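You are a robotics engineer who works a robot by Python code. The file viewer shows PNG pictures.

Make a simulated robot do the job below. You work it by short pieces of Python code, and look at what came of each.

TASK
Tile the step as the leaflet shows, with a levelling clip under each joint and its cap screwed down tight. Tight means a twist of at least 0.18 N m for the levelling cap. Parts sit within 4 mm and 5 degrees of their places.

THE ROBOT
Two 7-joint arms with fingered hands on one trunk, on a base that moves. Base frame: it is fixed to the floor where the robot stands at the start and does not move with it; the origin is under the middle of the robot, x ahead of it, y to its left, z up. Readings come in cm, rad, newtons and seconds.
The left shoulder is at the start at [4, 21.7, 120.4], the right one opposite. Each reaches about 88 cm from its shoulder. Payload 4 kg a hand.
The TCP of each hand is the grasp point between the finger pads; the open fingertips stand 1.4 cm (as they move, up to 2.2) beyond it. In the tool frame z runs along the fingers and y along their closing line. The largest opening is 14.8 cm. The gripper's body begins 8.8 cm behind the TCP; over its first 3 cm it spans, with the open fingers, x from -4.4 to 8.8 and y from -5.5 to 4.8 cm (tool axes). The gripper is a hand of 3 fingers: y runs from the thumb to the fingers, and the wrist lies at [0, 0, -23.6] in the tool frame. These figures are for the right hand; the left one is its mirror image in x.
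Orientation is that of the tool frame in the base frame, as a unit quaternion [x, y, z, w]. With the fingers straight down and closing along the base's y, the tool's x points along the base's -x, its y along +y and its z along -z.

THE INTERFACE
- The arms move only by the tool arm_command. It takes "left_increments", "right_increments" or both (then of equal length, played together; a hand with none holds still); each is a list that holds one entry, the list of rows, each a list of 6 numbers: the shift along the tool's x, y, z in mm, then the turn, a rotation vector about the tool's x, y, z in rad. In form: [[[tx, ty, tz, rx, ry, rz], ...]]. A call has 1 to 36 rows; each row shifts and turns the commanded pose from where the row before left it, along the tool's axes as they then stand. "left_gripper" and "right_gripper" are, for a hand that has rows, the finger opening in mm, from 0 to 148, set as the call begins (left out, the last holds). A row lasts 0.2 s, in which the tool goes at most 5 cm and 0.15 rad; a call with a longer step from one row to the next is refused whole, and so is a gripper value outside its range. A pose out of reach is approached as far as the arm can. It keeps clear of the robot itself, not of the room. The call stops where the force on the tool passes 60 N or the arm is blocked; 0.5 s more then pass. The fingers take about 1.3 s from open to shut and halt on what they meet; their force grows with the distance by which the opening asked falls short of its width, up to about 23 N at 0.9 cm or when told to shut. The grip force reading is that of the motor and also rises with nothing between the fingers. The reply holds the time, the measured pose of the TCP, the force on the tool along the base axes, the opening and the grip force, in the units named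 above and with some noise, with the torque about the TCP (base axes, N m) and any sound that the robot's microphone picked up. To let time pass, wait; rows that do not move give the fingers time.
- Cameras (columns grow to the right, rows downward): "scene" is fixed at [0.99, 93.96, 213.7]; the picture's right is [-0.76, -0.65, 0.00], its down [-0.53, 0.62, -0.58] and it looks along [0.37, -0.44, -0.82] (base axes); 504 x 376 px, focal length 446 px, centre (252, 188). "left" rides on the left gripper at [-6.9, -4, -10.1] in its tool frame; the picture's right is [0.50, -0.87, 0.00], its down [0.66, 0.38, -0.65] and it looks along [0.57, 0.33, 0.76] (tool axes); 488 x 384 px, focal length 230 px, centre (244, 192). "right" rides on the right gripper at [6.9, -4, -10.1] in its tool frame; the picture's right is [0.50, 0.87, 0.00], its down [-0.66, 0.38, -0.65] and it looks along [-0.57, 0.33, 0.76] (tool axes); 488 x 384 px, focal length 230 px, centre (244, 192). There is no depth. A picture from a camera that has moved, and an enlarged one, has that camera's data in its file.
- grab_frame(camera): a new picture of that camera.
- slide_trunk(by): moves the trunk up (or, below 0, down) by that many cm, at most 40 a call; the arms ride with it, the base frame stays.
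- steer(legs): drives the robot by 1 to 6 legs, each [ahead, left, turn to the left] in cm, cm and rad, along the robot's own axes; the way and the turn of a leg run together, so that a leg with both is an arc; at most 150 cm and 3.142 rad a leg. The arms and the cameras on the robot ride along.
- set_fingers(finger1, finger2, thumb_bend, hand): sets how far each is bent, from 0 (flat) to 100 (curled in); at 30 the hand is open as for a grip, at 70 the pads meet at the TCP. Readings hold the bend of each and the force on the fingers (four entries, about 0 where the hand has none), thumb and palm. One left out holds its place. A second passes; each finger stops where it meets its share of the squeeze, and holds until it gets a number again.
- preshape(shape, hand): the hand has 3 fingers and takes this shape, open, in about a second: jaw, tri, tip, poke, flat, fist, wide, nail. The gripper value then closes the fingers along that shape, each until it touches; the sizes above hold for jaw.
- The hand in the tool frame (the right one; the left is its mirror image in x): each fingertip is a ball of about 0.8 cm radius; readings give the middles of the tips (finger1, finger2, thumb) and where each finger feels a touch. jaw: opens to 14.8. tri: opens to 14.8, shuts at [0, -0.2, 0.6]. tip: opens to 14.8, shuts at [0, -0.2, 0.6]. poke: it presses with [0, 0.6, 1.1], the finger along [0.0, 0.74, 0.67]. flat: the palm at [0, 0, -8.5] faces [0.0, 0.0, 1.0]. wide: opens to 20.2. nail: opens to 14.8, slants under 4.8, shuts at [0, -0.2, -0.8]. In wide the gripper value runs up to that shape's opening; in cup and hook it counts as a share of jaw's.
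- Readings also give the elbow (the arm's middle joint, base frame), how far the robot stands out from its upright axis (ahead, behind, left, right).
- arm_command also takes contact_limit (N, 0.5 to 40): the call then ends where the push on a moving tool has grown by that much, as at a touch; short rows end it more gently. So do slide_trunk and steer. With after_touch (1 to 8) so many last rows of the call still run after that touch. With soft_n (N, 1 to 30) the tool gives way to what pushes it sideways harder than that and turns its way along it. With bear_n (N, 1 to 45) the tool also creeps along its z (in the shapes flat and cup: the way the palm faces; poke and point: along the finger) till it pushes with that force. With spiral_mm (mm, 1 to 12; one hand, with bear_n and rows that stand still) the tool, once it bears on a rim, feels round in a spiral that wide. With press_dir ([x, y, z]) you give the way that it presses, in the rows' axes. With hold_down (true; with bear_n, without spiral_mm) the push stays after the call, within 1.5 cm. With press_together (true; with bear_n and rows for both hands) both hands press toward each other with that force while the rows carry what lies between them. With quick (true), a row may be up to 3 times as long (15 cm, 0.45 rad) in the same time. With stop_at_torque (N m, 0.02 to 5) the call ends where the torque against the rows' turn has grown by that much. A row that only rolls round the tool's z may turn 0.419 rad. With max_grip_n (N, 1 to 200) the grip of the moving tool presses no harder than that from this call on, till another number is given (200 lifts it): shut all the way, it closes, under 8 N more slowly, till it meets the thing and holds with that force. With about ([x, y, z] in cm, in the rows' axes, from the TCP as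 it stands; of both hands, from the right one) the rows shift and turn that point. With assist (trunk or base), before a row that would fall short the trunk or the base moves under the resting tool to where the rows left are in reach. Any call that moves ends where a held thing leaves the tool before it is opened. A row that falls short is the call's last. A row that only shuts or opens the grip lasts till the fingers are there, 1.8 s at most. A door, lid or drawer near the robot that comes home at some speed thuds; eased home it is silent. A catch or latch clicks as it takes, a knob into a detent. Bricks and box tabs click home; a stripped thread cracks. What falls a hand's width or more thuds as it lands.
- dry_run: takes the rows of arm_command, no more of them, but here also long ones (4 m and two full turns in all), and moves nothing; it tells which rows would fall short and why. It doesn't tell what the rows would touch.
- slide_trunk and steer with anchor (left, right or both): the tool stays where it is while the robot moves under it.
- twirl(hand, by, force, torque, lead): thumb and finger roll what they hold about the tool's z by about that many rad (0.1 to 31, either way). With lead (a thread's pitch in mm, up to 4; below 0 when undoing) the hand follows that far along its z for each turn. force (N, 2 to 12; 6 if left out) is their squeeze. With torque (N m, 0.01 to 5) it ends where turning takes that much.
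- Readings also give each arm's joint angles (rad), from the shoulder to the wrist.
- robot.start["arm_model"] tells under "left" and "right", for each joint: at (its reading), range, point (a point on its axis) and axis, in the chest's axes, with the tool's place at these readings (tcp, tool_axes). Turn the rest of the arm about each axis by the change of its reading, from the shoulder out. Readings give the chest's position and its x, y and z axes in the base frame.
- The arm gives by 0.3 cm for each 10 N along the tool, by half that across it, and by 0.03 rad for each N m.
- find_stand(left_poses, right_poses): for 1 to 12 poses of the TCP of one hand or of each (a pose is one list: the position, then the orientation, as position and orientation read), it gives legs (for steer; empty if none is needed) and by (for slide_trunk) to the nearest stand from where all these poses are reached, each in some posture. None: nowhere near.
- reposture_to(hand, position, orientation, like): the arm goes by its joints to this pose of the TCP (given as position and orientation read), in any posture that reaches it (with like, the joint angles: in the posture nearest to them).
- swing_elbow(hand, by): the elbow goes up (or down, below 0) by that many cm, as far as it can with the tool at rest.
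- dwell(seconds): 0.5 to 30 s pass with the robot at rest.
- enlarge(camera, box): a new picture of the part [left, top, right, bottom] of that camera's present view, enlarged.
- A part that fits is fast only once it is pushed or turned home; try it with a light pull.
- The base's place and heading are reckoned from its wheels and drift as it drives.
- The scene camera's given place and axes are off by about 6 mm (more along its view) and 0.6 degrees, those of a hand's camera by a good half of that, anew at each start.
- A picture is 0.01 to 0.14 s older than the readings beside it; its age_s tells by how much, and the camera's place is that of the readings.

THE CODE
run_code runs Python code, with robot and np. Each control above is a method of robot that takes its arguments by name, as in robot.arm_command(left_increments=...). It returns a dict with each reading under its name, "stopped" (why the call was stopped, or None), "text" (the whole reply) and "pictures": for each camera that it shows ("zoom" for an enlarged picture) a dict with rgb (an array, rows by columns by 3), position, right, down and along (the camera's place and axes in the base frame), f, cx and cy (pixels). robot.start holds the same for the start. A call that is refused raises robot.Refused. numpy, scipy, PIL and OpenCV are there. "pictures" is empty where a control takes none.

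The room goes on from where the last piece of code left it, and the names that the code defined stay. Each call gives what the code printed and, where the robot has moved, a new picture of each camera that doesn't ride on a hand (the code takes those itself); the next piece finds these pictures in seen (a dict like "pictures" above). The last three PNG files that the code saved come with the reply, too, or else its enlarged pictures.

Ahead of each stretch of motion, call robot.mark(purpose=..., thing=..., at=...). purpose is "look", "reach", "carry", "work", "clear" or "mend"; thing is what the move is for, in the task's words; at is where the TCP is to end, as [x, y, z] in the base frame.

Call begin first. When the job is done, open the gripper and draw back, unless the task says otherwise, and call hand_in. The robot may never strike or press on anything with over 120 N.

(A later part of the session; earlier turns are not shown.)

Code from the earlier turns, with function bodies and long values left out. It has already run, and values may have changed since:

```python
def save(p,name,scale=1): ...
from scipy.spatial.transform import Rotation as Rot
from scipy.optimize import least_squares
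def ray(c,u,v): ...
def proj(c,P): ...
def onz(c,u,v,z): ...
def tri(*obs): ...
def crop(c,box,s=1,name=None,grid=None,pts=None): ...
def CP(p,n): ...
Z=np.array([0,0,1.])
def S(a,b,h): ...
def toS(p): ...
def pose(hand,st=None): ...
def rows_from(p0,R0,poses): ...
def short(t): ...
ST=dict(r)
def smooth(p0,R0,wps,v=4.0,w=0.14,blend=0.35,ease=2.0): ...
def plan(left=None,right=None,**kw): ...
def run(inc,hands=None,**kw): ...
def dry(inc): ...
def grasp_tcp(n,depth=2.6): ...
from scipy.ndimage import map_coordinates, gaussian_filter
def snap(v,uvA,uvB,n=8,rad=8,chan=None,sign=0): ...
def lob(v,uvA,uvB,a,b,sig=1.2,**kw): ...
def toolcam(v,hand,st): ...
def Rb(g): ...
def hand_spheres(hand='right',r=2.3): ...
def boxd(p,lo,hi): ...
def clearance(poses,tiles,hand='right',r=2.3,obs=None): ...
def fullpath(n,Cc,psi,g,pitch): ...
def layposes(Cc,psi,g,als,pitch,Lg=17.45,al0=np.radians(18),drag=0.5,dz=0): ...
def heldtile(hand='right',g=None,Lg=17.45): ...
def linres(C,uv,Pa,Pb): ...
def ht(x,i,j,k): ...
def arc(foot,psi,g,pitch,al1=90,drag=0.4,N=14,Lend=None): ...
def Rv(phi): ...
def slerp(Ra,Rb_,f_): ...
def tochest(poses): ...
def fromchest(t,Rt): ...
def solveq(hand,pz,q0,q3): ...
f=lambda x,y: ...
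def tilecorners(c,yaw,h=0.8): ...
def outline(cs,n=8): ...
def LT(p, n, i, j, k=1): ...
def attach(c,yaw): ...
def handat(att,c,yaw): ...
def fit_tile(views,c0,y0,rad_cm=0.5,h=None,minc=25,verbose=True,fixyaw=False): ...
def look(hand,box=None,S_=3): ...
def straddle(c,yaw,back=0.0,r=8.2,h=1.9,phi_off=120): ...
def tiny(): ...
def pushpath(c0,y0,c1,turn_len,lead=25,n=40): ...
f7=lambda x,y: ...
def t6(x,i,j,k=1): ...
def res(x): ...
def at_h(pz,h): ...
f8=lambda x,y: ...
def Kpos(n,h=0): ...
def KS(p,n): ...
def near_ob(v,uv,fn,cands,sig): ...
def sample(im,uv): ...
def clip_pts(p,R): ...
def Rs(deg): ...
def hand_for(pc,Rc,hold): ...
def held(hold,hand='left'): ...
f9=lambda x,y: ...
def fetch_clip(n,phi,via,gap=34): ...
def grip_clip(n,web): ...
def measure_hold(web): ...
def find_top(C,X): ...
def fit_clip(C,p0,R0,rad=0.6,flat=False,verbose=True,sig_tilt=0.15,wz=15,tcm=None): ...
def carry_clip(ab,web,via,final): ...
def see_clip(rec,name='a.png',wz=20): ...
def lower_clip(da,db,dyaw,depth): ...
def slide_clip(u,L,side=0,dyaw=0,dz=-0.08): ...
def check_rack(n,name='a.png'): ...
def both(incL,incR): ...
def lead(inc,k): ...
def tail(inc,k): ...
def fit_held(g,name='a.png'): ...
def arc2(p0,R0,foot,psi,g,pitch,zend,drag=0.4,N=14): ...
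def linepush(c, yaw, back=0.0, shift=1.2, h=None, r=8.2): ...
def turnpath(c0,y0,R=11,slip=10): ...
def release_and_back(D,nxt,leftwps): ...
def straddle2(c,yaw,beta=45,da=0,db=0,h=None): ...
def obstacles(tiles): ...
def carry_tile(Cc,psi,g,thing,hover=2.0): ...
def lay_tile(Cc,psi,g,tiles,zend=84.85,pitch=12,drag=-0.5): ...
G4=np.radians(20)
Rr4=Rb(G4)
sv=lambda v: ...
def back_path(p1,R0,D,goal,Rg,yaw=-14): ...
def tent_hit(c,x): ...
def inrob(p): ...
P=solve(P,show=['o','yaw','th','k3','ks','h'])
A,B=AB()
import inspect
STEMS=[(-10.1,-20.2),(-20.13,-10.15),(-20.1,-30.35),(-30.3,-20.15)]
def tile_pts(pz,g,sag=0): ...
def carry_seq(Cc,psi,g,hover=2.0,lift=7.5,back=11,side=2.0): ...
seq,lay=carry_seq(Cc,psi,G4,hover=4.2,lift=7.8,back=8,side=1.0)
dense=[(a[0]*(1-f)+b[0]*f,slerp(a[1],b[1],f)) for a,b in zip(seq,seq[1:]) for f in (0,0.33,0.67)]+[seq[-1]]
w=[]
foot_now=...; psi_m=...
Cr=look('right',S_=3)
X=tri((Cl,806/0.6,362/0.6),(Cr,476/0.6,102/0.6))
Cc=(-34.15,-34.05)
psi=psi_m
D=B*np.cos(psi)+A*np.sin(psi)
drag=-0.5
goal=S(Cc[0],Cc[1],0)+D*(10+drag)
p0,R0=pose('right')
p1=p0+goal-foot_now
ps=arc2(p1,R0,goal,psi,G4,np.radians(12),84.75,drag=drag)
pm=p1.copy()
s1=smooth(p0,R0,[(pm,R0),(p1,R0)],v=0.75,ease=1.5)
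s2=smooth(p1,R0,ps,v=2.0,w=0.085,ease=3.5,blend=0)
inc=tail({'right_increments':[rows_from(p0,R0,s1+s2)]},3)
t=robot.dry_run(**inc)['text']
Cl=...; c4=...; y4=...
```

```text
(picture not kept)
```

```python
p0,R0=pose('right'); p1=p0-Z*0.12
goalR=S(-40,-67,17); Y=Rot.from_rotvec(Z*np.radians(-14))
bp=[(p1-D*4.8+Z*0.25,slerp(R0,Rr4,0.04)),(p1-D*5.3+Z*7,Y*slerp(R0,Rr4,0.35)),(p1-D*10+Z*14,Y*slerp(R0,Rr4,0.62)),(goalR,Rr4)]
seq=[(p0-Z*0.06,R0),(p1,R0),(p1,R0)]+smooth(p1,R0,bp,v=3.2,w=0.12,ease=2)
print(clearance(seq[3:],[],r=2.7))
incR={'right_increments':[rows_from(p0,R0,seq)]}
st0=straddle2(c4,y4,beta=45,da=-0.45,db=-0.45,h=1.15); hov=(st0[0]+Z*5,st0[1])
incL=plan(left=[(S(-38,-26,11),slerp(pose('left')[1],hov[1],0.7)),hov],v=3.6,ease=2,blend=0.5); nl=len(incL['left_increments'][0]); incL=lead(incL,max(11,len(seq)+2-nl))
inc=both(incL,incR); t=robot.dry_run(**inc)['text']; print(len(seq),nl,len(inc['left_increments'][0]),short(t)); print(toS(hov[0]))
if 'every row' in t:
    robot.mark(purpose='reach',thing='last tile (to push it home)',at=st0[0].round(1).tolist())
    r=run(inc,right_gripper=38,left_gripper=148)
    Cl=look('left',S_=3); Cs=look('scene',box=[170,100,370,270],S_=5)
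    c4,y4=fit_tile([Cl],c4,y4,rad_cm=0.6)
    pts=outline(tilecorners(c4,y4,P['th']))
    crop(Cl,[0,0,1464,1152],0.6,'b.png',pts=[proj(Cl,x) for x in pts])
tiny()
```

```text
{'table': (np.float64(1.7), 'finger', 0), 'bed': (np.float64(2.0), 'finger', 0), 'block': (np.float64(1.9), 'finger', 0)}
19 13 24 every row is in reach
[-45.788 -39.711   6.15 ]
t 237.6 stopped: None | 
left S [-45.84 -39.87   6.06] F [0.8, 0.6, 0.8] M [0.0, 0.0, 0.01] gap 14.77 grip 0.1 ff [0.0, 0.0, 0.0, 0.1, 0.0, 0.0] q [1.5, -0.11, -1.68, 1.68, -2.21, 1.79, 1.0]
right S [-39.79 -66.9   16.95] F [-0.2, -0.5, -0.1] M [-0.01, -0.02, -0.01] gap 3.78 grip 0.1 ff [0.1, 0.1, 0.0, 0.1, 0.0, 0.0] q [2.12, 1.12, -2.19, 1.86, -1.85, 1.25, -1.58]
   left joints allow a turn about the tool's z of [4.189, -2.443]
   right joints allow a turn about the tool's z of [4.712, -1.396]
tile [-33.82  -34.173] yaw -19.51 {1: (13, 0.001), 2: (14, -0.0)} mad 0.005
at 238 s; pictures: scene, b.png, t.png
```

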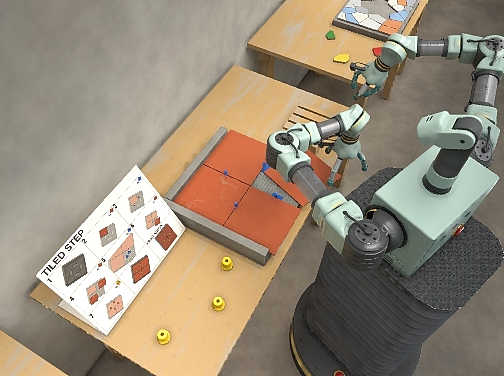

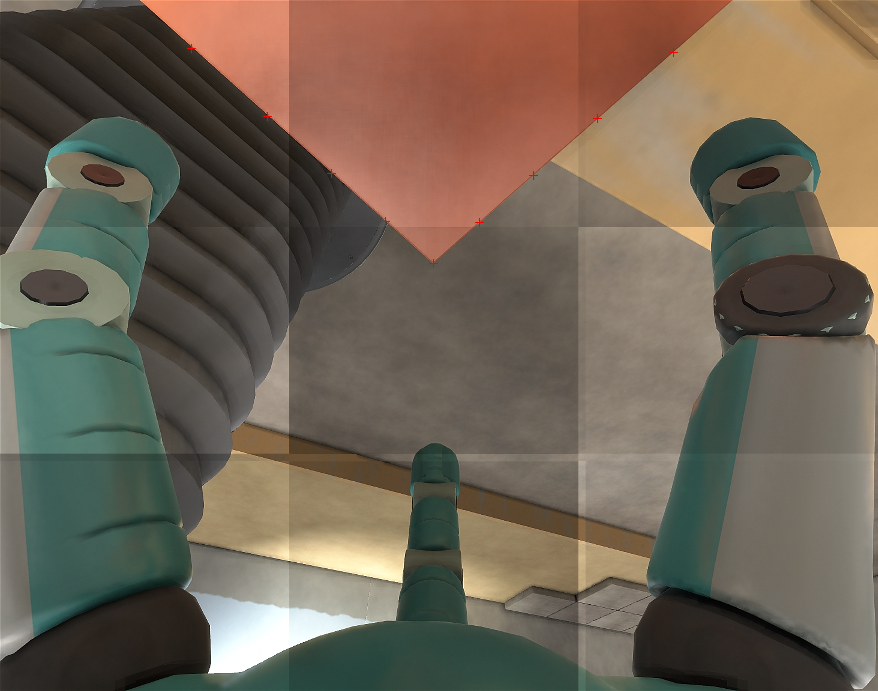

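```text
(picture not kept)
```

```python
c0=np.array(c4); y0=y4; c1=np.array([-31.1,-31.1]); hh=1.2
p0,R0=pose('left'); s_in=straddle2(c0,y0,45,-0.45,-0.45,h=hh)
sq=smooth(p0,R0,[s_in],v=1.0,ease=2)
inc={'left_increments':[rows_from(p0,R0,sq)]}; r=run(inc)
wps=[straddle2(c0,y0,45,0.15,0.15,h=hh)]+[straddle2(c0+(c1-c0)*f,y0*(1-min(1,f/0.93))+np.radians(0.6)*f,45,0.2,0.2,h=hh) for f in np.linspace(0.125,1,8)]
inc=plan(left=wps,v=0.5,w=0.03,ease=1,blend=0); dry(inc)
robot.mark(purpose='work',thing='push the last tile home',at=straddle2((-30.27,-30.25),0,45,0.35,0.35,h=hh)[0].round(1).tolist())
r=run(inc,contact_limit=12)
Cl=look('left',S_=3); Cs=look('scene',box=[170,100,370,270],S_=5)
c4,y4=fit_tile([Cl],c1,0,rad_cm=0.8)
pts=outline(tilecorners(c4,y4,P['th']))
crop(Cl,[0,0,1464,1152],0.6,'b.png',pts=[proj(Cl,x) for x in pts]); crop(Cs,[0,0,1000,850],0.9,'a.png',pts=[proj(Cs,x) for x in pts]); tiny()
```

```text
t 239.4 stopped: None | 
left S [-45.61 -39.57   1.31] F [-0.5, -0.6, -0.7] M [-0.01, 0.02, 0.0] gap 14.77 grip 0.0 ff [0.0, 0.0, 0.1, 0.0, 0.0, 0.1] q [1.41, -0.11, -1.74, 1.64, -2.26, 1.72, 1.01]
   left joints allow a turn about the tool's z of [4.189, -2.443]
15 rows: every row is in reach
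t 243.0 stopped: None | 
left S [-39.64 -39.89   1.26] F [-1.0, -2.8, -0.3] M [-0.01, 0.03, -0.19] gap 14.72 grip 0.0 ff [0.3, 0.0, 0.0, 0.1, 2.1, 0.0] q [1.4, -0.04, -1.7, 1.52, -2.27, 1.72, 1.15]
   left_touch [[-7.08, 3.35, 0.16], None, [-0.62, -8.0, 0.34]]
   left joints allow a turn about the tool's z of [4.363, -2.094]
tile [-30.625 -31.555] yaw -4.47 {1: (11, 0.002), 2: (13, 0.002)} mad 0.004
at 243 s; pictures: scene, b.png, a.png, t.png
```

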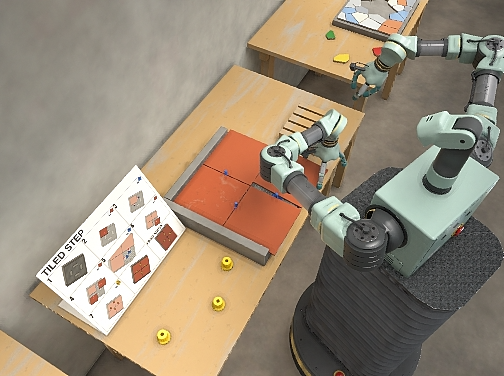

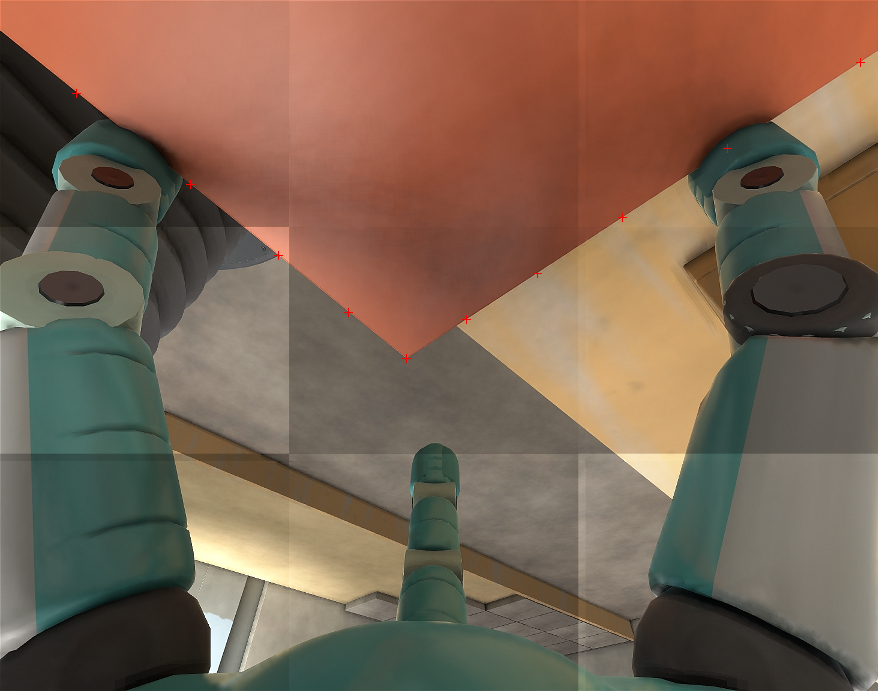

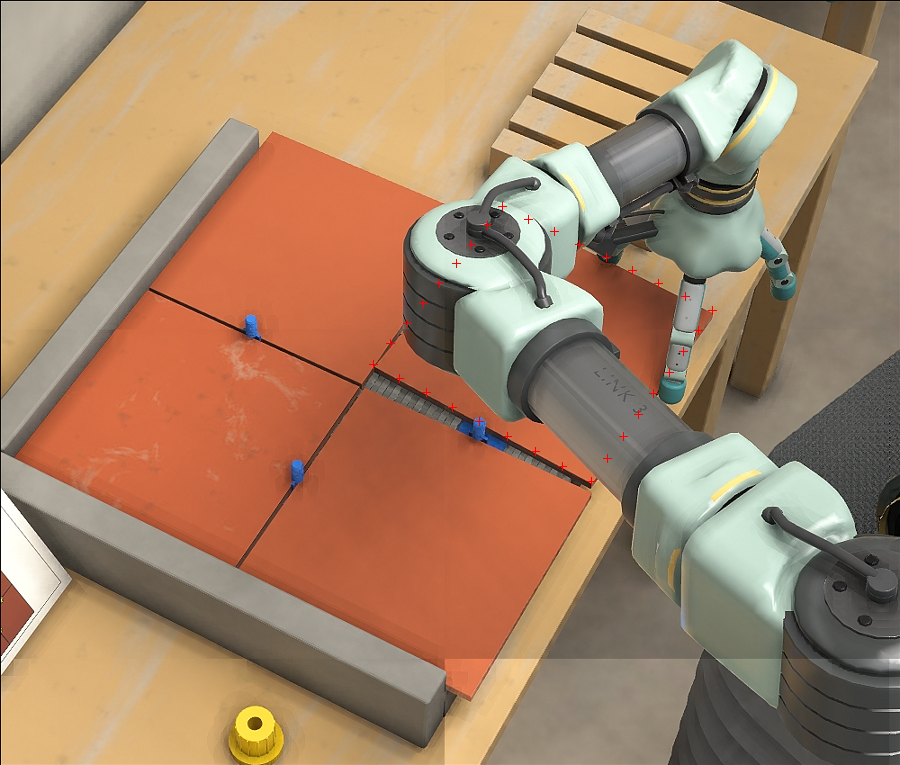

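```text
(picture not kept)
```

```python
p0,R0=pose('left'); T2=p0+R0.apply([0,-8.2,0.6])
def about(T,d,deg,p0=p0,R0=R0):
    Rz=Rot.from_rotvec(Z*np.radians(deg)); return (T+d+Rz.apply(p0-T),Rz*R0)
inc=plan(left=[about(T2,A*1.3+B*1.35,4.3)],v=0.3,w=0.02,ease=0,blend=0); dry(inc)
r=run(tail(inc,2),contact_limit=10)
Cl=look('left',S_=3); Cs=look('scene',box=[170,100,370,270],S_=5)
c4,y4=fit_tile([Cl],(-30.3,-30.3),0,rad_cm=0.8)
pts=outline(tilecorners(c4,y4,P['th']))
crop(Cs,[150,150,850,700],1.5,'a.png'); tiny()
```

```text
5 rows: every row is in reach
t 244.7 stopped: None | 
left S [-38.44 -39.24   1.09] F [-0.6, -4.9, 0.1] M [-0.01, -0.03, -0.41] gap 14.78 grip 0.1 ff [0.3, 0.0, 0.1, 0.0, 5.4, 0.0] q [1.39, -0.02, -1.69, 1.52, -2.28, 1.73, 1.19]
   left_mean force [-1.23, -4.83, -0.45]
   left_touch [[-7.22, 3.46, 0.31], None, [-0.65, -8.04, 0.35]]
   right_mean force [-0.11, -0.13, 0.44]
   left joints allow a turn about the tool's z of [4.363, -2.094]
tile [-30.216 -30.334] yaw -1.34 {1: (11, 0.002), 2: (13, 0.002)} mad 0.003
at 245 s; pictures: scene, a.png, t.png
```

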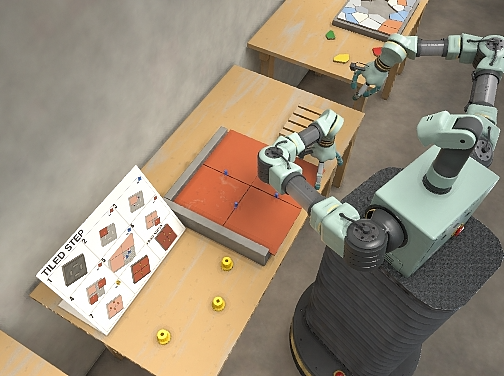

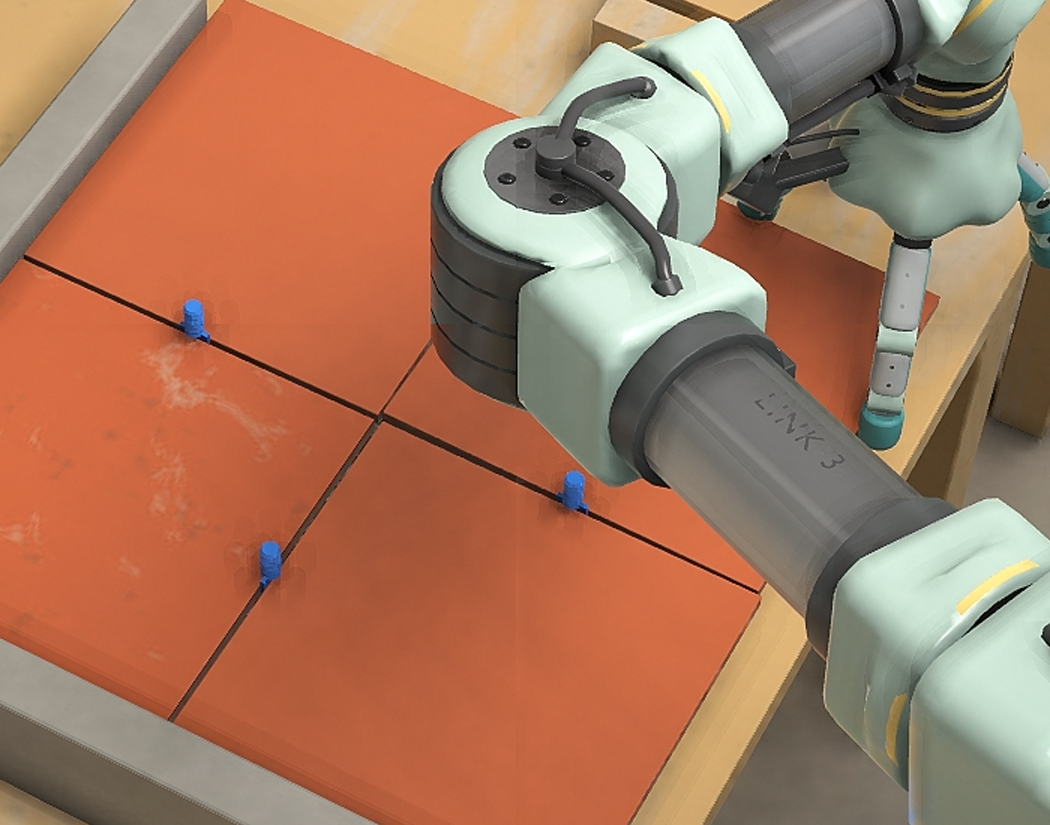

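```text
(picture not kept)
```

```python
p0,R0=pose('left'); T2=p0+R0.apply([0,-8.2,0.6])
inc=plan(left=[about(T2,A*0.55+B*0.0,1.2,p0,R0)],v=0.2,w=0.02,ease=0,blend=0)
r=run(tail(inc,2),contact_limit=6)
Cl=look('left',S_=3); Cs=look('scene',box=[170,100,370,270],S_=5)
c4,y4=fit_tile([Cl],(-30.3,-30.3),0,rad_cm=0.6)
crop(Cs,[150,150,850,700],1.5,'a.png'); tiny()
```

```text
t 246.4 stopped: None | 
left S [-38.23 -39.45   1.19] F [-4.0, -7.4, -0.1] M [0.0, 0.08, -0.39] gap 14.74 grip 0.1 ff [2.2, 0.0, 0.0, 0.1, 6.9, 0.0] q [1.39, -0.02, -1.68, 1.5, -2.27, 1.73, 1.18]
   left_mean force [-4.56, -7.38, 0.21]
   left_touch [[-7.25, 3.62, 0.26], None, [-0.55, -8.11, 0.26]]
   right_mean force [0.22, -0.15, -0.24]
   left joints allow a turn about the tool's z of [4.363, -2.094]
tile [-30.109 -30.376] yaw -1.12 {1: (11, -0.002), 2: (13, 0.0)} mad 0.004
at 246 s; pictures: scene, a.png, t.png
```

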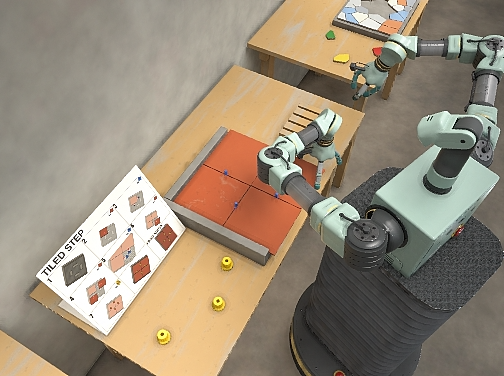

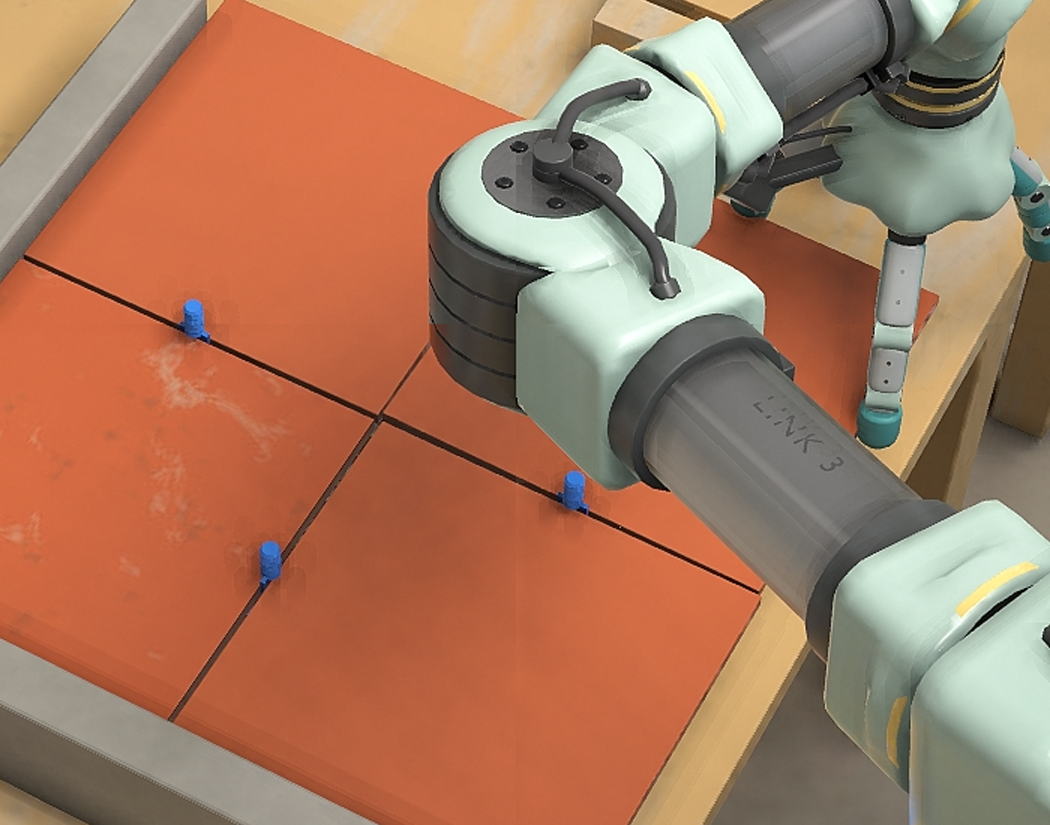

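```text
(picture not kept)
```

```python
print([toS(CP(P,n)).round(2).tolist() for n in (1,2,3)])
p0,R0=pose('left'); q=p0-A*0.7-B*0.7
g=CP(P,1)-Z*0.55; Rk=Rv(150)
seq=smooth(p0,R0,[(q,R0),(q+Z*5.5,R0),(S(-33,-22,9.5),slerp(R0,Rk,0.4)),(S(-28.5,2,9.5),Rk),(g+Z*7,Rk),(g,Rk)],v=4.0,ease=3,blend=0.45)
for s_ in seq: print(toS(s_[0]).round(1),end=' ')
k=next(i for i,s_ in enumerate(seq) if toS(s_[0])[2]>4.0)+1
rows=rows_from(p0,R0,seq); dry({'left_increments':[rows]}); print(k)
print(clearance(seq[-8:],[],hand='left',r=2.95))
```

```text
[[-27.24, 8.51, -0.91], [-31.83, 21.43, -0.91], [-22.96, 37.9, -0.91]]
[-38.9 -40.1   1.4] [-38.9 -40.1   3.3] [-38.7 -39.6   6.2] [-37.6 -36.1   7.3] [-36.4 -32.3   7.9] [-35.2 -28.6   8.5] [-34.1 -24.9   8.9] [-33.1 -21.1   9.2] [-32.2 -17.2   9.4] [-31.4 -13.4   9.5] [-30.7  -9.5   9.5] [-29.9  -5.6   9.5] [-29.2  -1.7   9.5] [-28.5   2.1   9. ] [-27.8   5.6   7.3] [-27.3   8.2   4.4] [-27.2   8.5   1.5] [-27.2   8.5  -0.5] [-27.2   8.5  -1.5] 19 rows: every row is in reach
3
{'table': (np.float64(1.5), 'finger', 7), 'wallL': (np.float64(1.8), 'finger', 7)}
at 246 s; pictures: scene
```

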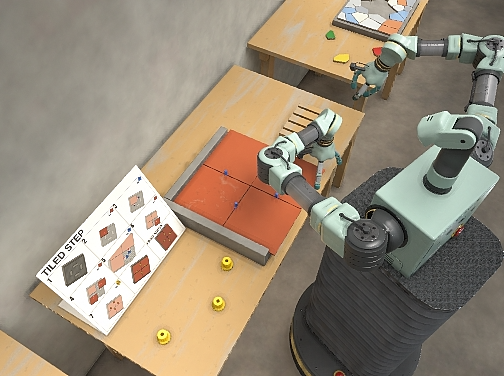

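```python
robot.mark(purpose='reach',thing='first levelling cap',at=g.round(1).tolist())
r=run({'left_increments':[rows_from(p0,R0,[(q,R0),(q+Z*1.5,R0),(q+Z*3.6,R0)])]})
p0,R0=pose('left')
inc=plan(left=[(S(-35,-28,9.5),slerp(R0,Rk,0.3)),(S(-28,4,9.8),Rk),(g+Z*7,Rk),(g+Z*0.1,Rk)],v=4.0,ease=3,blend=0.45)
r=run(inc,left_gripper=42); print(pose('left')[0]-g)
Cl=look('left',box=[120,40,370,260],S_=4); Cs=look('scene',box=[170,110,340,260],S_=6)
def circ(c,r_,n=12,R=None): return [c+((R.apply if R is not None else np.array)([r_*np.cos(t),r_*np.sin(t),0])) for t in np.arange(n)*2*np.pi/n]
crop(Cl,[0,0,1000,880],0.9,'a.png',pts=[proj(Cl,x) for x in circ(CP(P,1),1.4)+[CP(P,1)]+circ(CP(P,1)-Z*3.46,2.0)]); save(Cs,'b.png'); tiny()
```

```text
t 247.6 stopped: None | 
left S [-38.73 -39.88   4.72] F [0.2, 0.4, 0.3] M [-0.02, 0.01, 0.0] gap 14.71 grip 0.2 ff [0.0, 0.0, 0.0, 0.1, 0.0, 0.1] q [1.44, -0.04, -1.64, 1.52, -2.26, 1.8, 1.2]
   left joints allow a turn about the tool's z of [4.363, -2.094]
t 251.8 stopped: None | 
left S [-27.26   8.7   -1.25] F [-0.6, 0.7, 0.1] M [-0.02, -0.01, -0.03] gap 4.17 grip 0.0 ff [0.1, 0.0, 0.0, 0.0, 0.0, 0.0] q [1.41, 1.27, -1.84, 2.04, -2.23, 1.44, 0.24]
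   left joints allow a turn about the tool's z of [3.316, -2.793]
[-0.055  0.182  0.209]
at 252 s; pictures: scene, a.png, b.png, t.png
```

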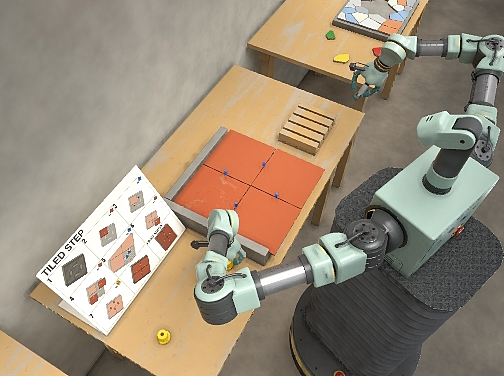

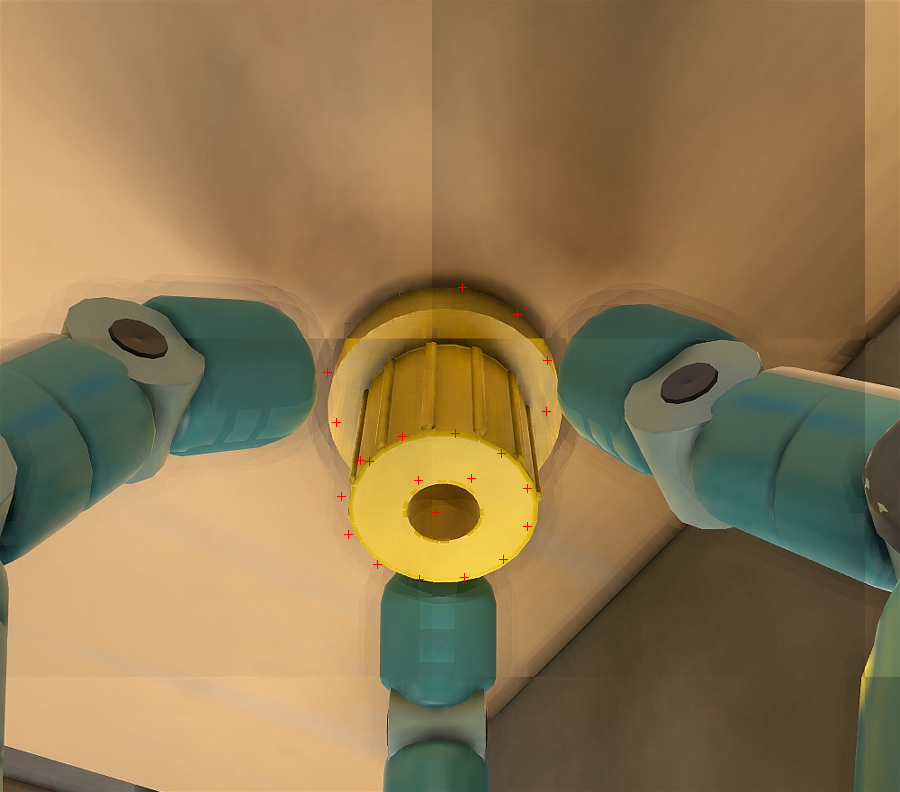

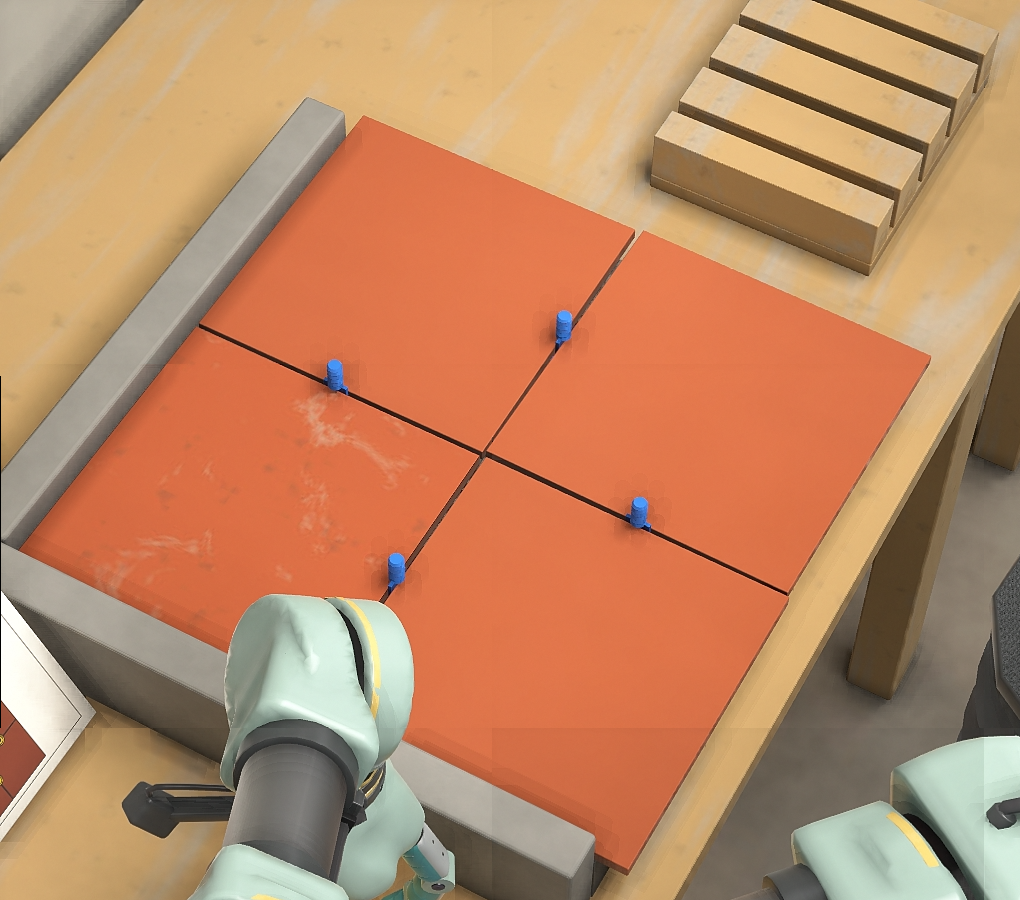

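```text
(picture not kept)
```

```python
ST_top={}
for i,(a,b) in zip((1,2,3,4),STEMS):
    t=find_top(Cs,S(a,b,3.1)); 
    if t is not None: ST_top[i]=toS(onz(Cs,t[0],t[1],P['oz']+3.1)); print(i,t.round(1),ST_top[i].round(2))
for c_ in [(-10,-10),(-30.25,-10.03),(-10,-30.25),(-30.3,-30.3)]: fit_tile([Cs],c_,0,rad_cm=0.3)
pl,Rl=pose('left'); d=Rl.inv().apply(-B*0.06-Z*0.2)*10
r=run({'left_increments':[[[float(d[0]),float(d[1]),float(d[2]),0,0,0]]+[[0.]*6]*5]},left_gripper=0,max_grip_n=14)
print(r['left_fingertips'])
Cl=look('left',box=[150,60,340,230],S_=6); crop(Cl,[0,0,1140,1020],0.8,'a.png',grid=100); tiny()
```

```text
1 [335.7 367.4] [-10.07 -20.07   3.1 ]
2 [397.2 560.4] [-20.22  -9.9    3.1 ]
tile [-10.03 -10.  ] yaw -0.03 {3: (23, -0.001)} mad 0.001
tile [-30.243 -10.039] yaw -0.36 {0: (2, 0.0), 1: (24, 0.001), 3: (1, 0.034)} mad 0.002
tile [-10.031 -30.161] yaw -0.05 {2: (24, -0.0), 3: (24, -0.001)} mad 0.001
tile [-30.248 -30.19 ] yaw -0.98 {1: (24, 0.001), 2: (24, 0.0)} mad 0.004
t 253.2 stopped: None | 
left S [-27.18   8.56  -1.48] F [-0.2, -0.8, 0.3] M [0.04, 0.0, 0.0] gap 2.38 grip 14.0 ff [11.9, 13.1, 0.0, 0.0, 11.7, 0.2] q [1.4, 1.27, -1.84, 2.03, -2.23, 1.43, 0.24]
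   left_mean force [0.26, -0.03, 0.29]
   left_touch [[-1.18, 0.68, 0.53], [1.12, 0.71, 0.55], [0.07, -1.37, 0.54]]
   right_mean force [-0.18, -0.01, 0.22]
   left joints allow a turn about the tool's z of [3.316, -2.793]
[[-1.74, 0.9, 0.53], [1.52, 0.91, 0.56], [0.01, -1.77, 0.54]]
at 253 s; pictures: scene, a.png, t.png
```

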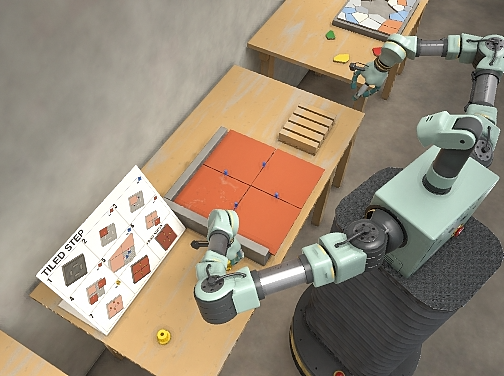

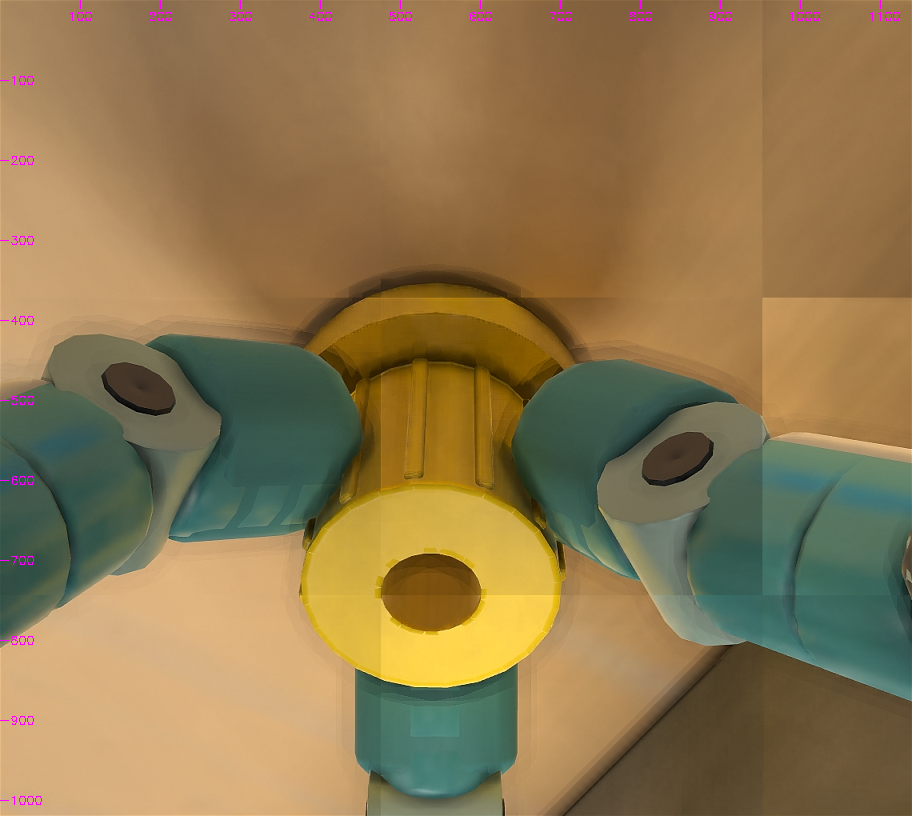

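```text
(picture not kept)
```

```python
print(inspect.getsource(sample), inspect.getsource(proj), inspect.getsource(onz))
CAPD=dict(rt=1.39,rh=0.54,rf=2.0,H=3.46,tf=0.55)
def cap_edges(C,p,R,rc):
    im=C['rgb'].astype(np.float32); H,W=im.shape[:2]; obs=[]; cd=R.inv().apply(C['position']-p); az=np.arctan2(cd[1],cd[0])
    for kind,r0,hz,ts in (('rt',CAPD['rt'],CAPD['H'],np.arange(0,360,7.5)),('rh',CAPD['rh'],CAPD['H'],np.arange(0,360,12)),('rf',CAPD['rf'],0,np.arange(-60,61,4))):
        for t in np.radians(ts)+az:
            ds=np.linspace(-rc,rc,61)*(0.7 if kind=='rh' else 1); u=np.array([np.cos(t),np.sin(t),0]); uv=proj(C,p+R.apply((r0+ds)[:,None]*u+Z*hz))
            if uv.min()<2 or uv[:,0].max()>W-2 or uv[:,1].max()>H-2: continue
            pr=sample(im,uv); teal=(pr[:,1]>pr[:,0]*1.05)
            if kind=='rf':
                if teal.any(): continue
                f=(pr[:,1]-pr[:,2])/(pr[:,0]+10)
                if f[:4].mean()-f[-4:].mean()<0.1: continue
            else:
                f=(pr[:,0]+pr[:,1])/2-pr[:,2]*(0.5 if kind=='rt' else 0); f=f/255*(1 if kind=='rt' else -1)
                if f[:4].mean()-f[-4:].mean()<0.1: continue
            g_=-np.gradient(gaussian_filter(f,1.5)); i=g_[3:-3].argmax()+3; obs.append((uv[i],kind,hz))
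    return obs
def fit_cap(C,p0,R0,rad=0.35,free=False,wz=0.5,wt=0.5,verbose=True):
    x=np.zeros(8)
    def po(x): return p0+x[:3],R0*Rot.from_rotvec([x[3],x[4],0])
    for rc in (rad,rad/2,0.08):
        obs=cap_edges(C,*po(x),rc); rays=np.array([ray(C,*o[0]) if not isinstance(ray(C,*o[0]),tuple) else ray(C,*o[0])[1] for o in obs]); hz=np.array([o[2] for o in obs]); kk=np.array([['rt','rh','rf'].index(o[1]) for o in obs])
        def res(x):
            p,R=po(x); o=R.inv().apply(C['position']-p); d=R.inv().apply(rays); X=o+d*((hz-o[2])/d[:,2])[:,None]
            rr=np.array([CAPD['rt'],CAPD['rh'],CAPD['rf']])+x[5:]
            return np.concatenate([(np.hypot(X[:,0],X[:,1])-rr[kk])/0.01,[x[2]*wz,x[3]*wt,x[4]*wt],x[5:]*(1 if free else 1e4)])
        so=least_squares(res,x,loss='soft_l1',f_scale=1.5); x=so.x
    p,R=po(x); ez=R.apply([0,0,1])
    if verbose: print('cap',toS(p).round(3),'tilt a,b',np.degrees([ez@A,ez@B]).round(2),np.bincount(kk,minlength=3),'mad %.2f'%np.median(np.abs(so.fun[:len(obs)])),'radii',(np.array([CAPD['rt'],CAPD['rh'],CAPD['rf']])+x[5:]).round(3))
    return p,R
def cap_pts(p,R): return circ(p,CAPD['rf'],12,R)+circ(p+R.apply(Z*CAPD['H']),CAPD['rt'],12,R)+circ(p+R.apply(Z*CAPD['H']),CAPD['rh'],8,R)
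pl,Rl=pose('left'); p0=pl.copy(); p0[2]=80.03
pc,Rc=fit_cap(Cl,p0,Rot.identity(),free=True,wz=3000,wt=3000); print(Rl.inv().apply(pc-pl))
pc2,Rc2=fit_cap(Cl,p0,Rot.identity(),free=False); print(Rl.inv().apply(pc2-pl))
print('cam in tool',Rl.inv().apply(Cl['position']-pl))
crop(Cl,[200,250,900,900],1.3,'a.png',pts=[proj(Cl,x) for x in cap_pts(pc,Rc)]); tiny()
```

```text
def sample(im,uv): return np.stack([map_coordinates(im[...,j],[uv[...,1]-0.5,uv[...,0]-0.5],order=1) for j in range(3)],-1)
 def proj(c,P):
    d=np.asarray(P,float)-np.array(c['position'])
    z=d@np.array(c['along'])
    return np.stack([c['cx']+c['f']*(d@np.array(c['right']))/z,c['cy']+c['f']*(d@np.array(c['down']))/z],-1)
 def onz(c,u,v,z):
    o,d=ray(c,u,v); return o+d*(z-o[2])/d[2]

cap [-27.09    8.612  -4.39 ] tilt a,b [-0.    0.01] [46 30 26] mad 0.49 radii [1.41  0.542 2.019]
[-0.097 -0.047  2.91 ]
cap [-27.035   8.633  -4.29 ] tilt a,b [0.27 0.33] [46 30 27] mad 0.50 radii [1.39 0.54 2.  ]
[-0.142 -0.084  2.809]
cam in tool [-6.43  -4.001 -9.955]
at 253 s; pictures: a.png, t.png
```

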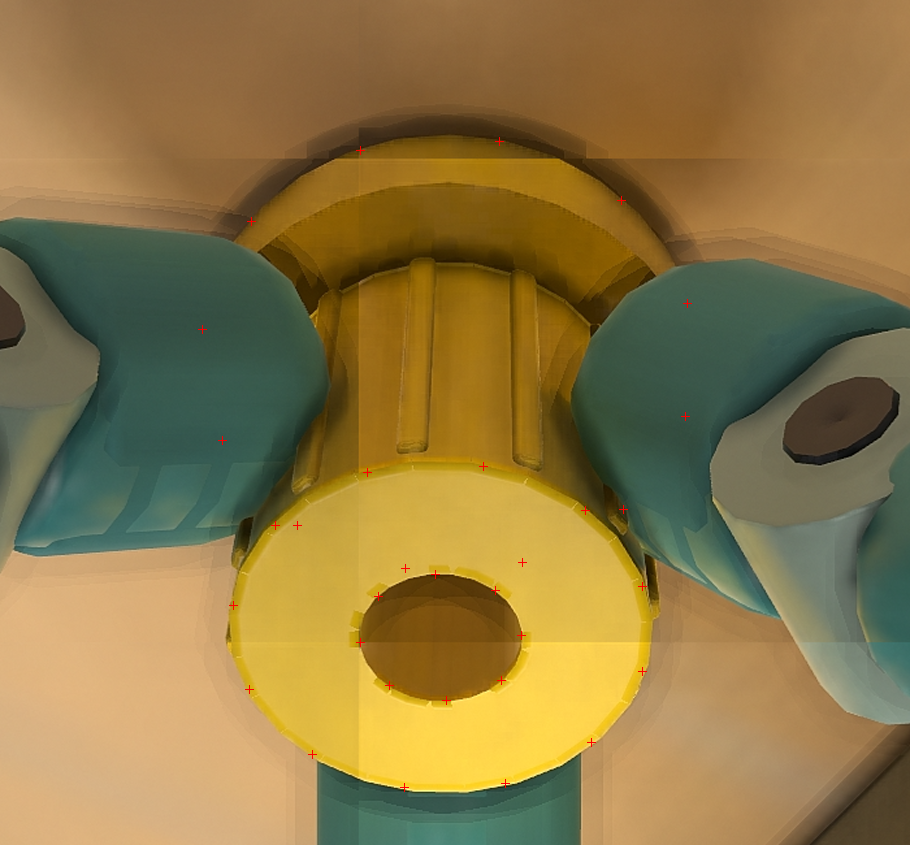

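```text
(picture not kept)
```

```python
CAPD.update(rt=1.405,rh=0.541,rf=2.013)
chold=np.array([-0.05,-0.03,2.88])
STM={1:(-10.08,-20.13),2:(-20.17,-10.05),3:(-20.1,-30.35),4:(-30.3,-20.15)}
def phi_for(p,q7=2.75,hand='left'):
    q=np.array(ST[hand+'_joint angles']); qq,e=solveq(hand,(p,Rv(170)),q,-1.7); return 170+np.degrees(q7-qq[6]),qq
a,b=STM[2]; tp=S(a,b,3.1+2.88+5.0); ph,qq=phi_for(S(a,b,5),2.7); print(ph,qq.round(2))
pl,Rl=pose('left'); Rk=Rv(ph); tp=tp-Rk.apply([chold[0],chold[1],0])
inc=plan(left=[(pl+Z*7,Rl),(pl+Z*11.5-B*2,slerp(Rl,Rk,0.15)),(tp,Rk)],v=3.5,w=0.145,ease=2,blend=0.45); dry(inc)
robot.mark(purpose='carry',thing='levelling cap',at=S(a,b,5.5).round(1).tolist())
r=run(inc)
def see_cap(i,hand='left',name='a.png',box=[160,20,330,220]):
    C=look(hand,box=box,S_=6); pl,Rl=pose(hand)
    pc,Rc=fit_cap(C,pl+Rl.apply(chold),Rot.identity(),rad=0.3); print('in hand',Rl.inv().apply(pc-pl).round(2),'hand tilt',np.degrees([-Rl.apply(Z)@A,-Rl.apply(Z)@B]).round(2))
    X=S(*STM[i],3.1); t=find_top(C,X); st=None
    if t is not None: st=onz(C,t[0],t[1],X[2]); print('stem',toS(st).round(3),'stem-cap',(toS(st)-toS(pc)).round(3))
    crop(C,[0,0,C['rgb'].shape[1],C['rgb'].shape[0]],0.8,name,pts=[proj(C,x) for x in cap_pts(pc,Rc)+[X]]+([t] if t is not None else [])); return C,pc,Rc,st
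Cl,pc,Rc,st=see_cap(2); tiny()
```

```text
287.996000608413 [ 1.5   0.76 -1.7   1.72 -2.16  1.68  0.64]
21 rows: every row is in reach
t 258.0 stopped: None | 
left S [-20.16 -10.17  10.72] F [-0.7, 0.5, -0.1] M [-0.01, 0.04, 0.0] gap 2.41 grip 13.8 ff [11.4, 14.8, 0.0, 0.1, 11.6, 0.0] q [1.48, 0.77, -1.45, 1.76, -2.3, 2.0, 2.56]
   left_touch [[-1.16, 0.72, 0.49], [1.21, 0.64, 0.67], [0.17, -1.31, 0.49]]
   left joints allow a turn about the tool's z of [5.76, -0.873]
cap [-19.756 -10.102   7.729] tilt a,b [0.19 0.23] [46 30 26] mad 0.26 radii [1.405 0.541 2.013]
in hand [0.4  0.05 2.99] hand tilt [-0.23 -0.01]
stem [-20.075  -9.765   3.1  ] stem-cap [-0.319  0.338 -4.629]
at 258 s; pictures: scene, a.png, t.png
```

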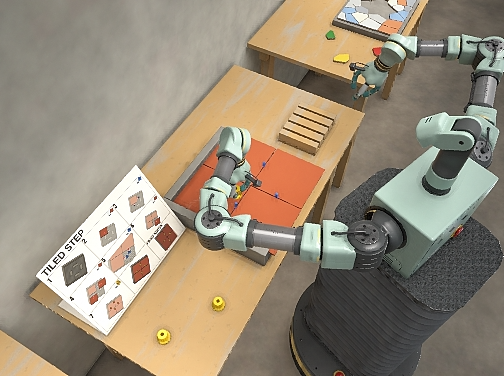

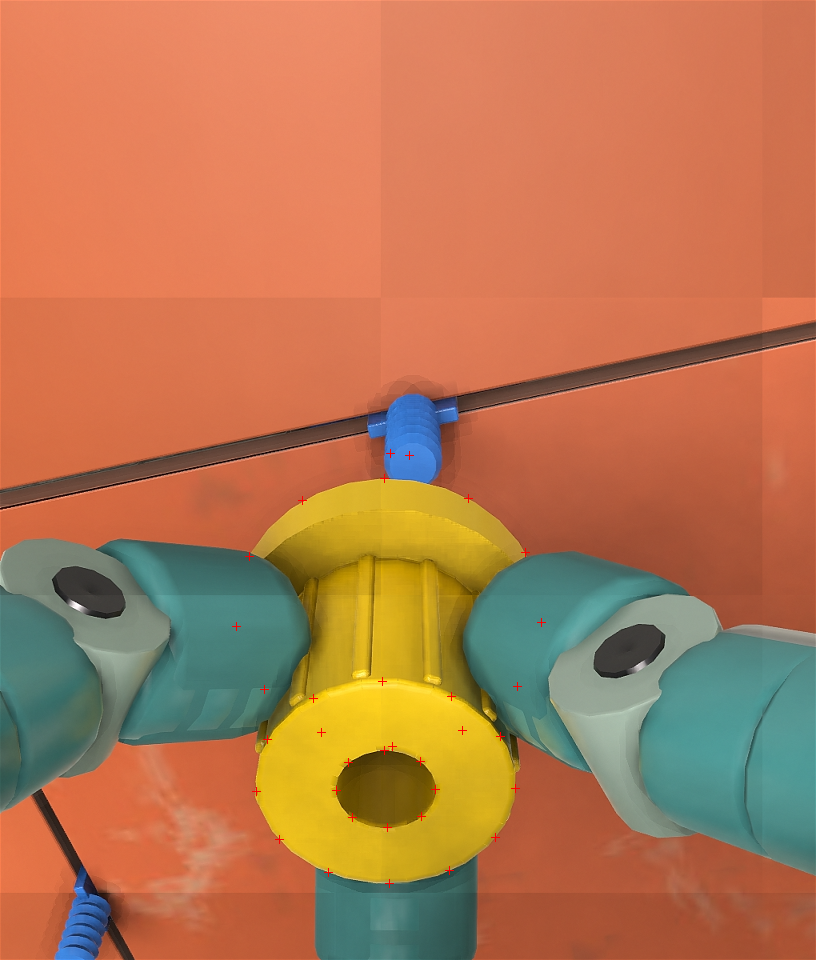

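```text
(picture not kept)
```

```python
def joint_fit(C,kind,c0,ts,h=0.95,rad=0.7):
    """dark joint: kind 'a' (a=const) or 'b'; returns the two edges' coordinate at each t"""
    im=C['rgb'].astype(np.float32); H,W=im.shape[:2]; out=[]
    for t in ts:
        ds=np.linspace(-rad,rad,141); X=np.array([S(c0+d,t,h) if kind=='a' else S(t,c0+d,h) for d in ds])
        if ((X-C['position'])@C['along']).min()<2: continue
        uv=proj(C,X)
        if uv.min()<2 or uv[:,0].max()>W-2 or uv[:,1].max()>H-2: continue
        pr=sample(im,uv); red=(pr[:,0]>1.3*pr[:,1])&(pr[:,1]-pr[:,2]<0.7*(pr[:,0]-pr[:,1]))
        if not(red[:8].all() and red[-8:].all()) or (pr[:,2]>pr[:,0]*1.15).any(): continue
        f=pr[:,0]; bg=min(f[:8].mean(),f[-8:].mean()); lo=f.min()
        if lo>0.7*bg: continue
        m=np.where(f<bg*0.8)[0]; out.append((t,c0+ds[m.min()],c0+ds[m.max()]))
    return np.array(out)
Cw=look('left',S_=4); pl,Rl=pose('left'); pcw,Rcw=fit_cap(Cw,pl+Rl.apply(chold),Rot.identity(),rad=0.4)
print(joint_fit(Cw,'a',-20.1,np.arange(-18,-1,2.0)).round(2)); print(joint_fit(Cw,'b',-20.1,np.arange(-26,-1,2.0)).round(2))
c=proj(Cw,S(-20.0,-9.8,2.4)); crop(Cw,[c[0]-70,c[1]-70,c[0]+70,c[1]+70],6,'a.png',grid=10,pts=[proj(Cw,x) for x in circ(S(-20.0,-9.8,3.1),0.36,8)]); print(c)
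for C_ in (Cl,Cw): print(Rl.inv().apply(C_['position']-pl))
tiny()
```

```text
cap [-19.76  -10.095   7.737] tilt a,b [0.15 0.11] [46 30 26] mad 0.42 radii [1.405 0.541 2.013]
[[-18.   -20.16 -19.77]
 [-16.   -20.14 -19.78]
 [-14.   -20.13 -19.78]
 [-12.   -20.11 -19.77]
 [ -8.   -20.08 -19.76]
 [ -6.   -20.07 -19.75]
 [ -4.   -20.06 -19.75]
 [ -2.   -20.04 -19.74]]
[[-26.   -20.15 -19.8 ]
 [-24.   -20.19 -19.82]
 [-22.   -20.23 -19.84]
 [-12.   -20.09 -19.77]
 [ -6.   -20.12 -19.8 ]
 [ -4.   -20.11 -19.8 ]
 [ -2.   -20.12 -19.81]]
[980.129 449.143]
[-5.994 -3.93  -9.818]
[-5.994 -3.93  -9.818]
at 258 s; pictures: a.png, t.png
```

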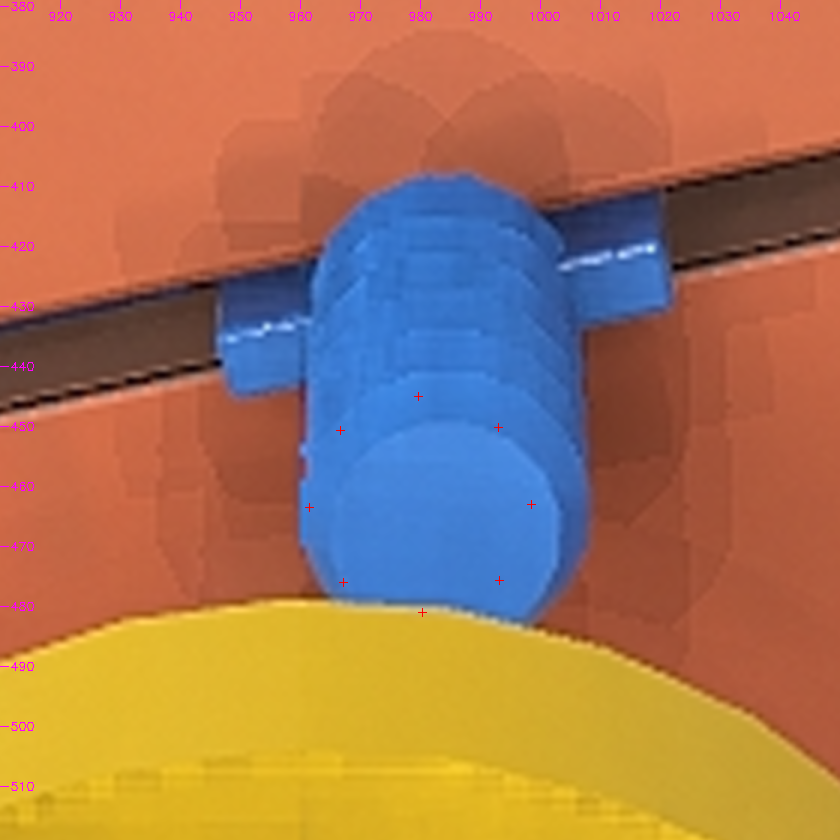

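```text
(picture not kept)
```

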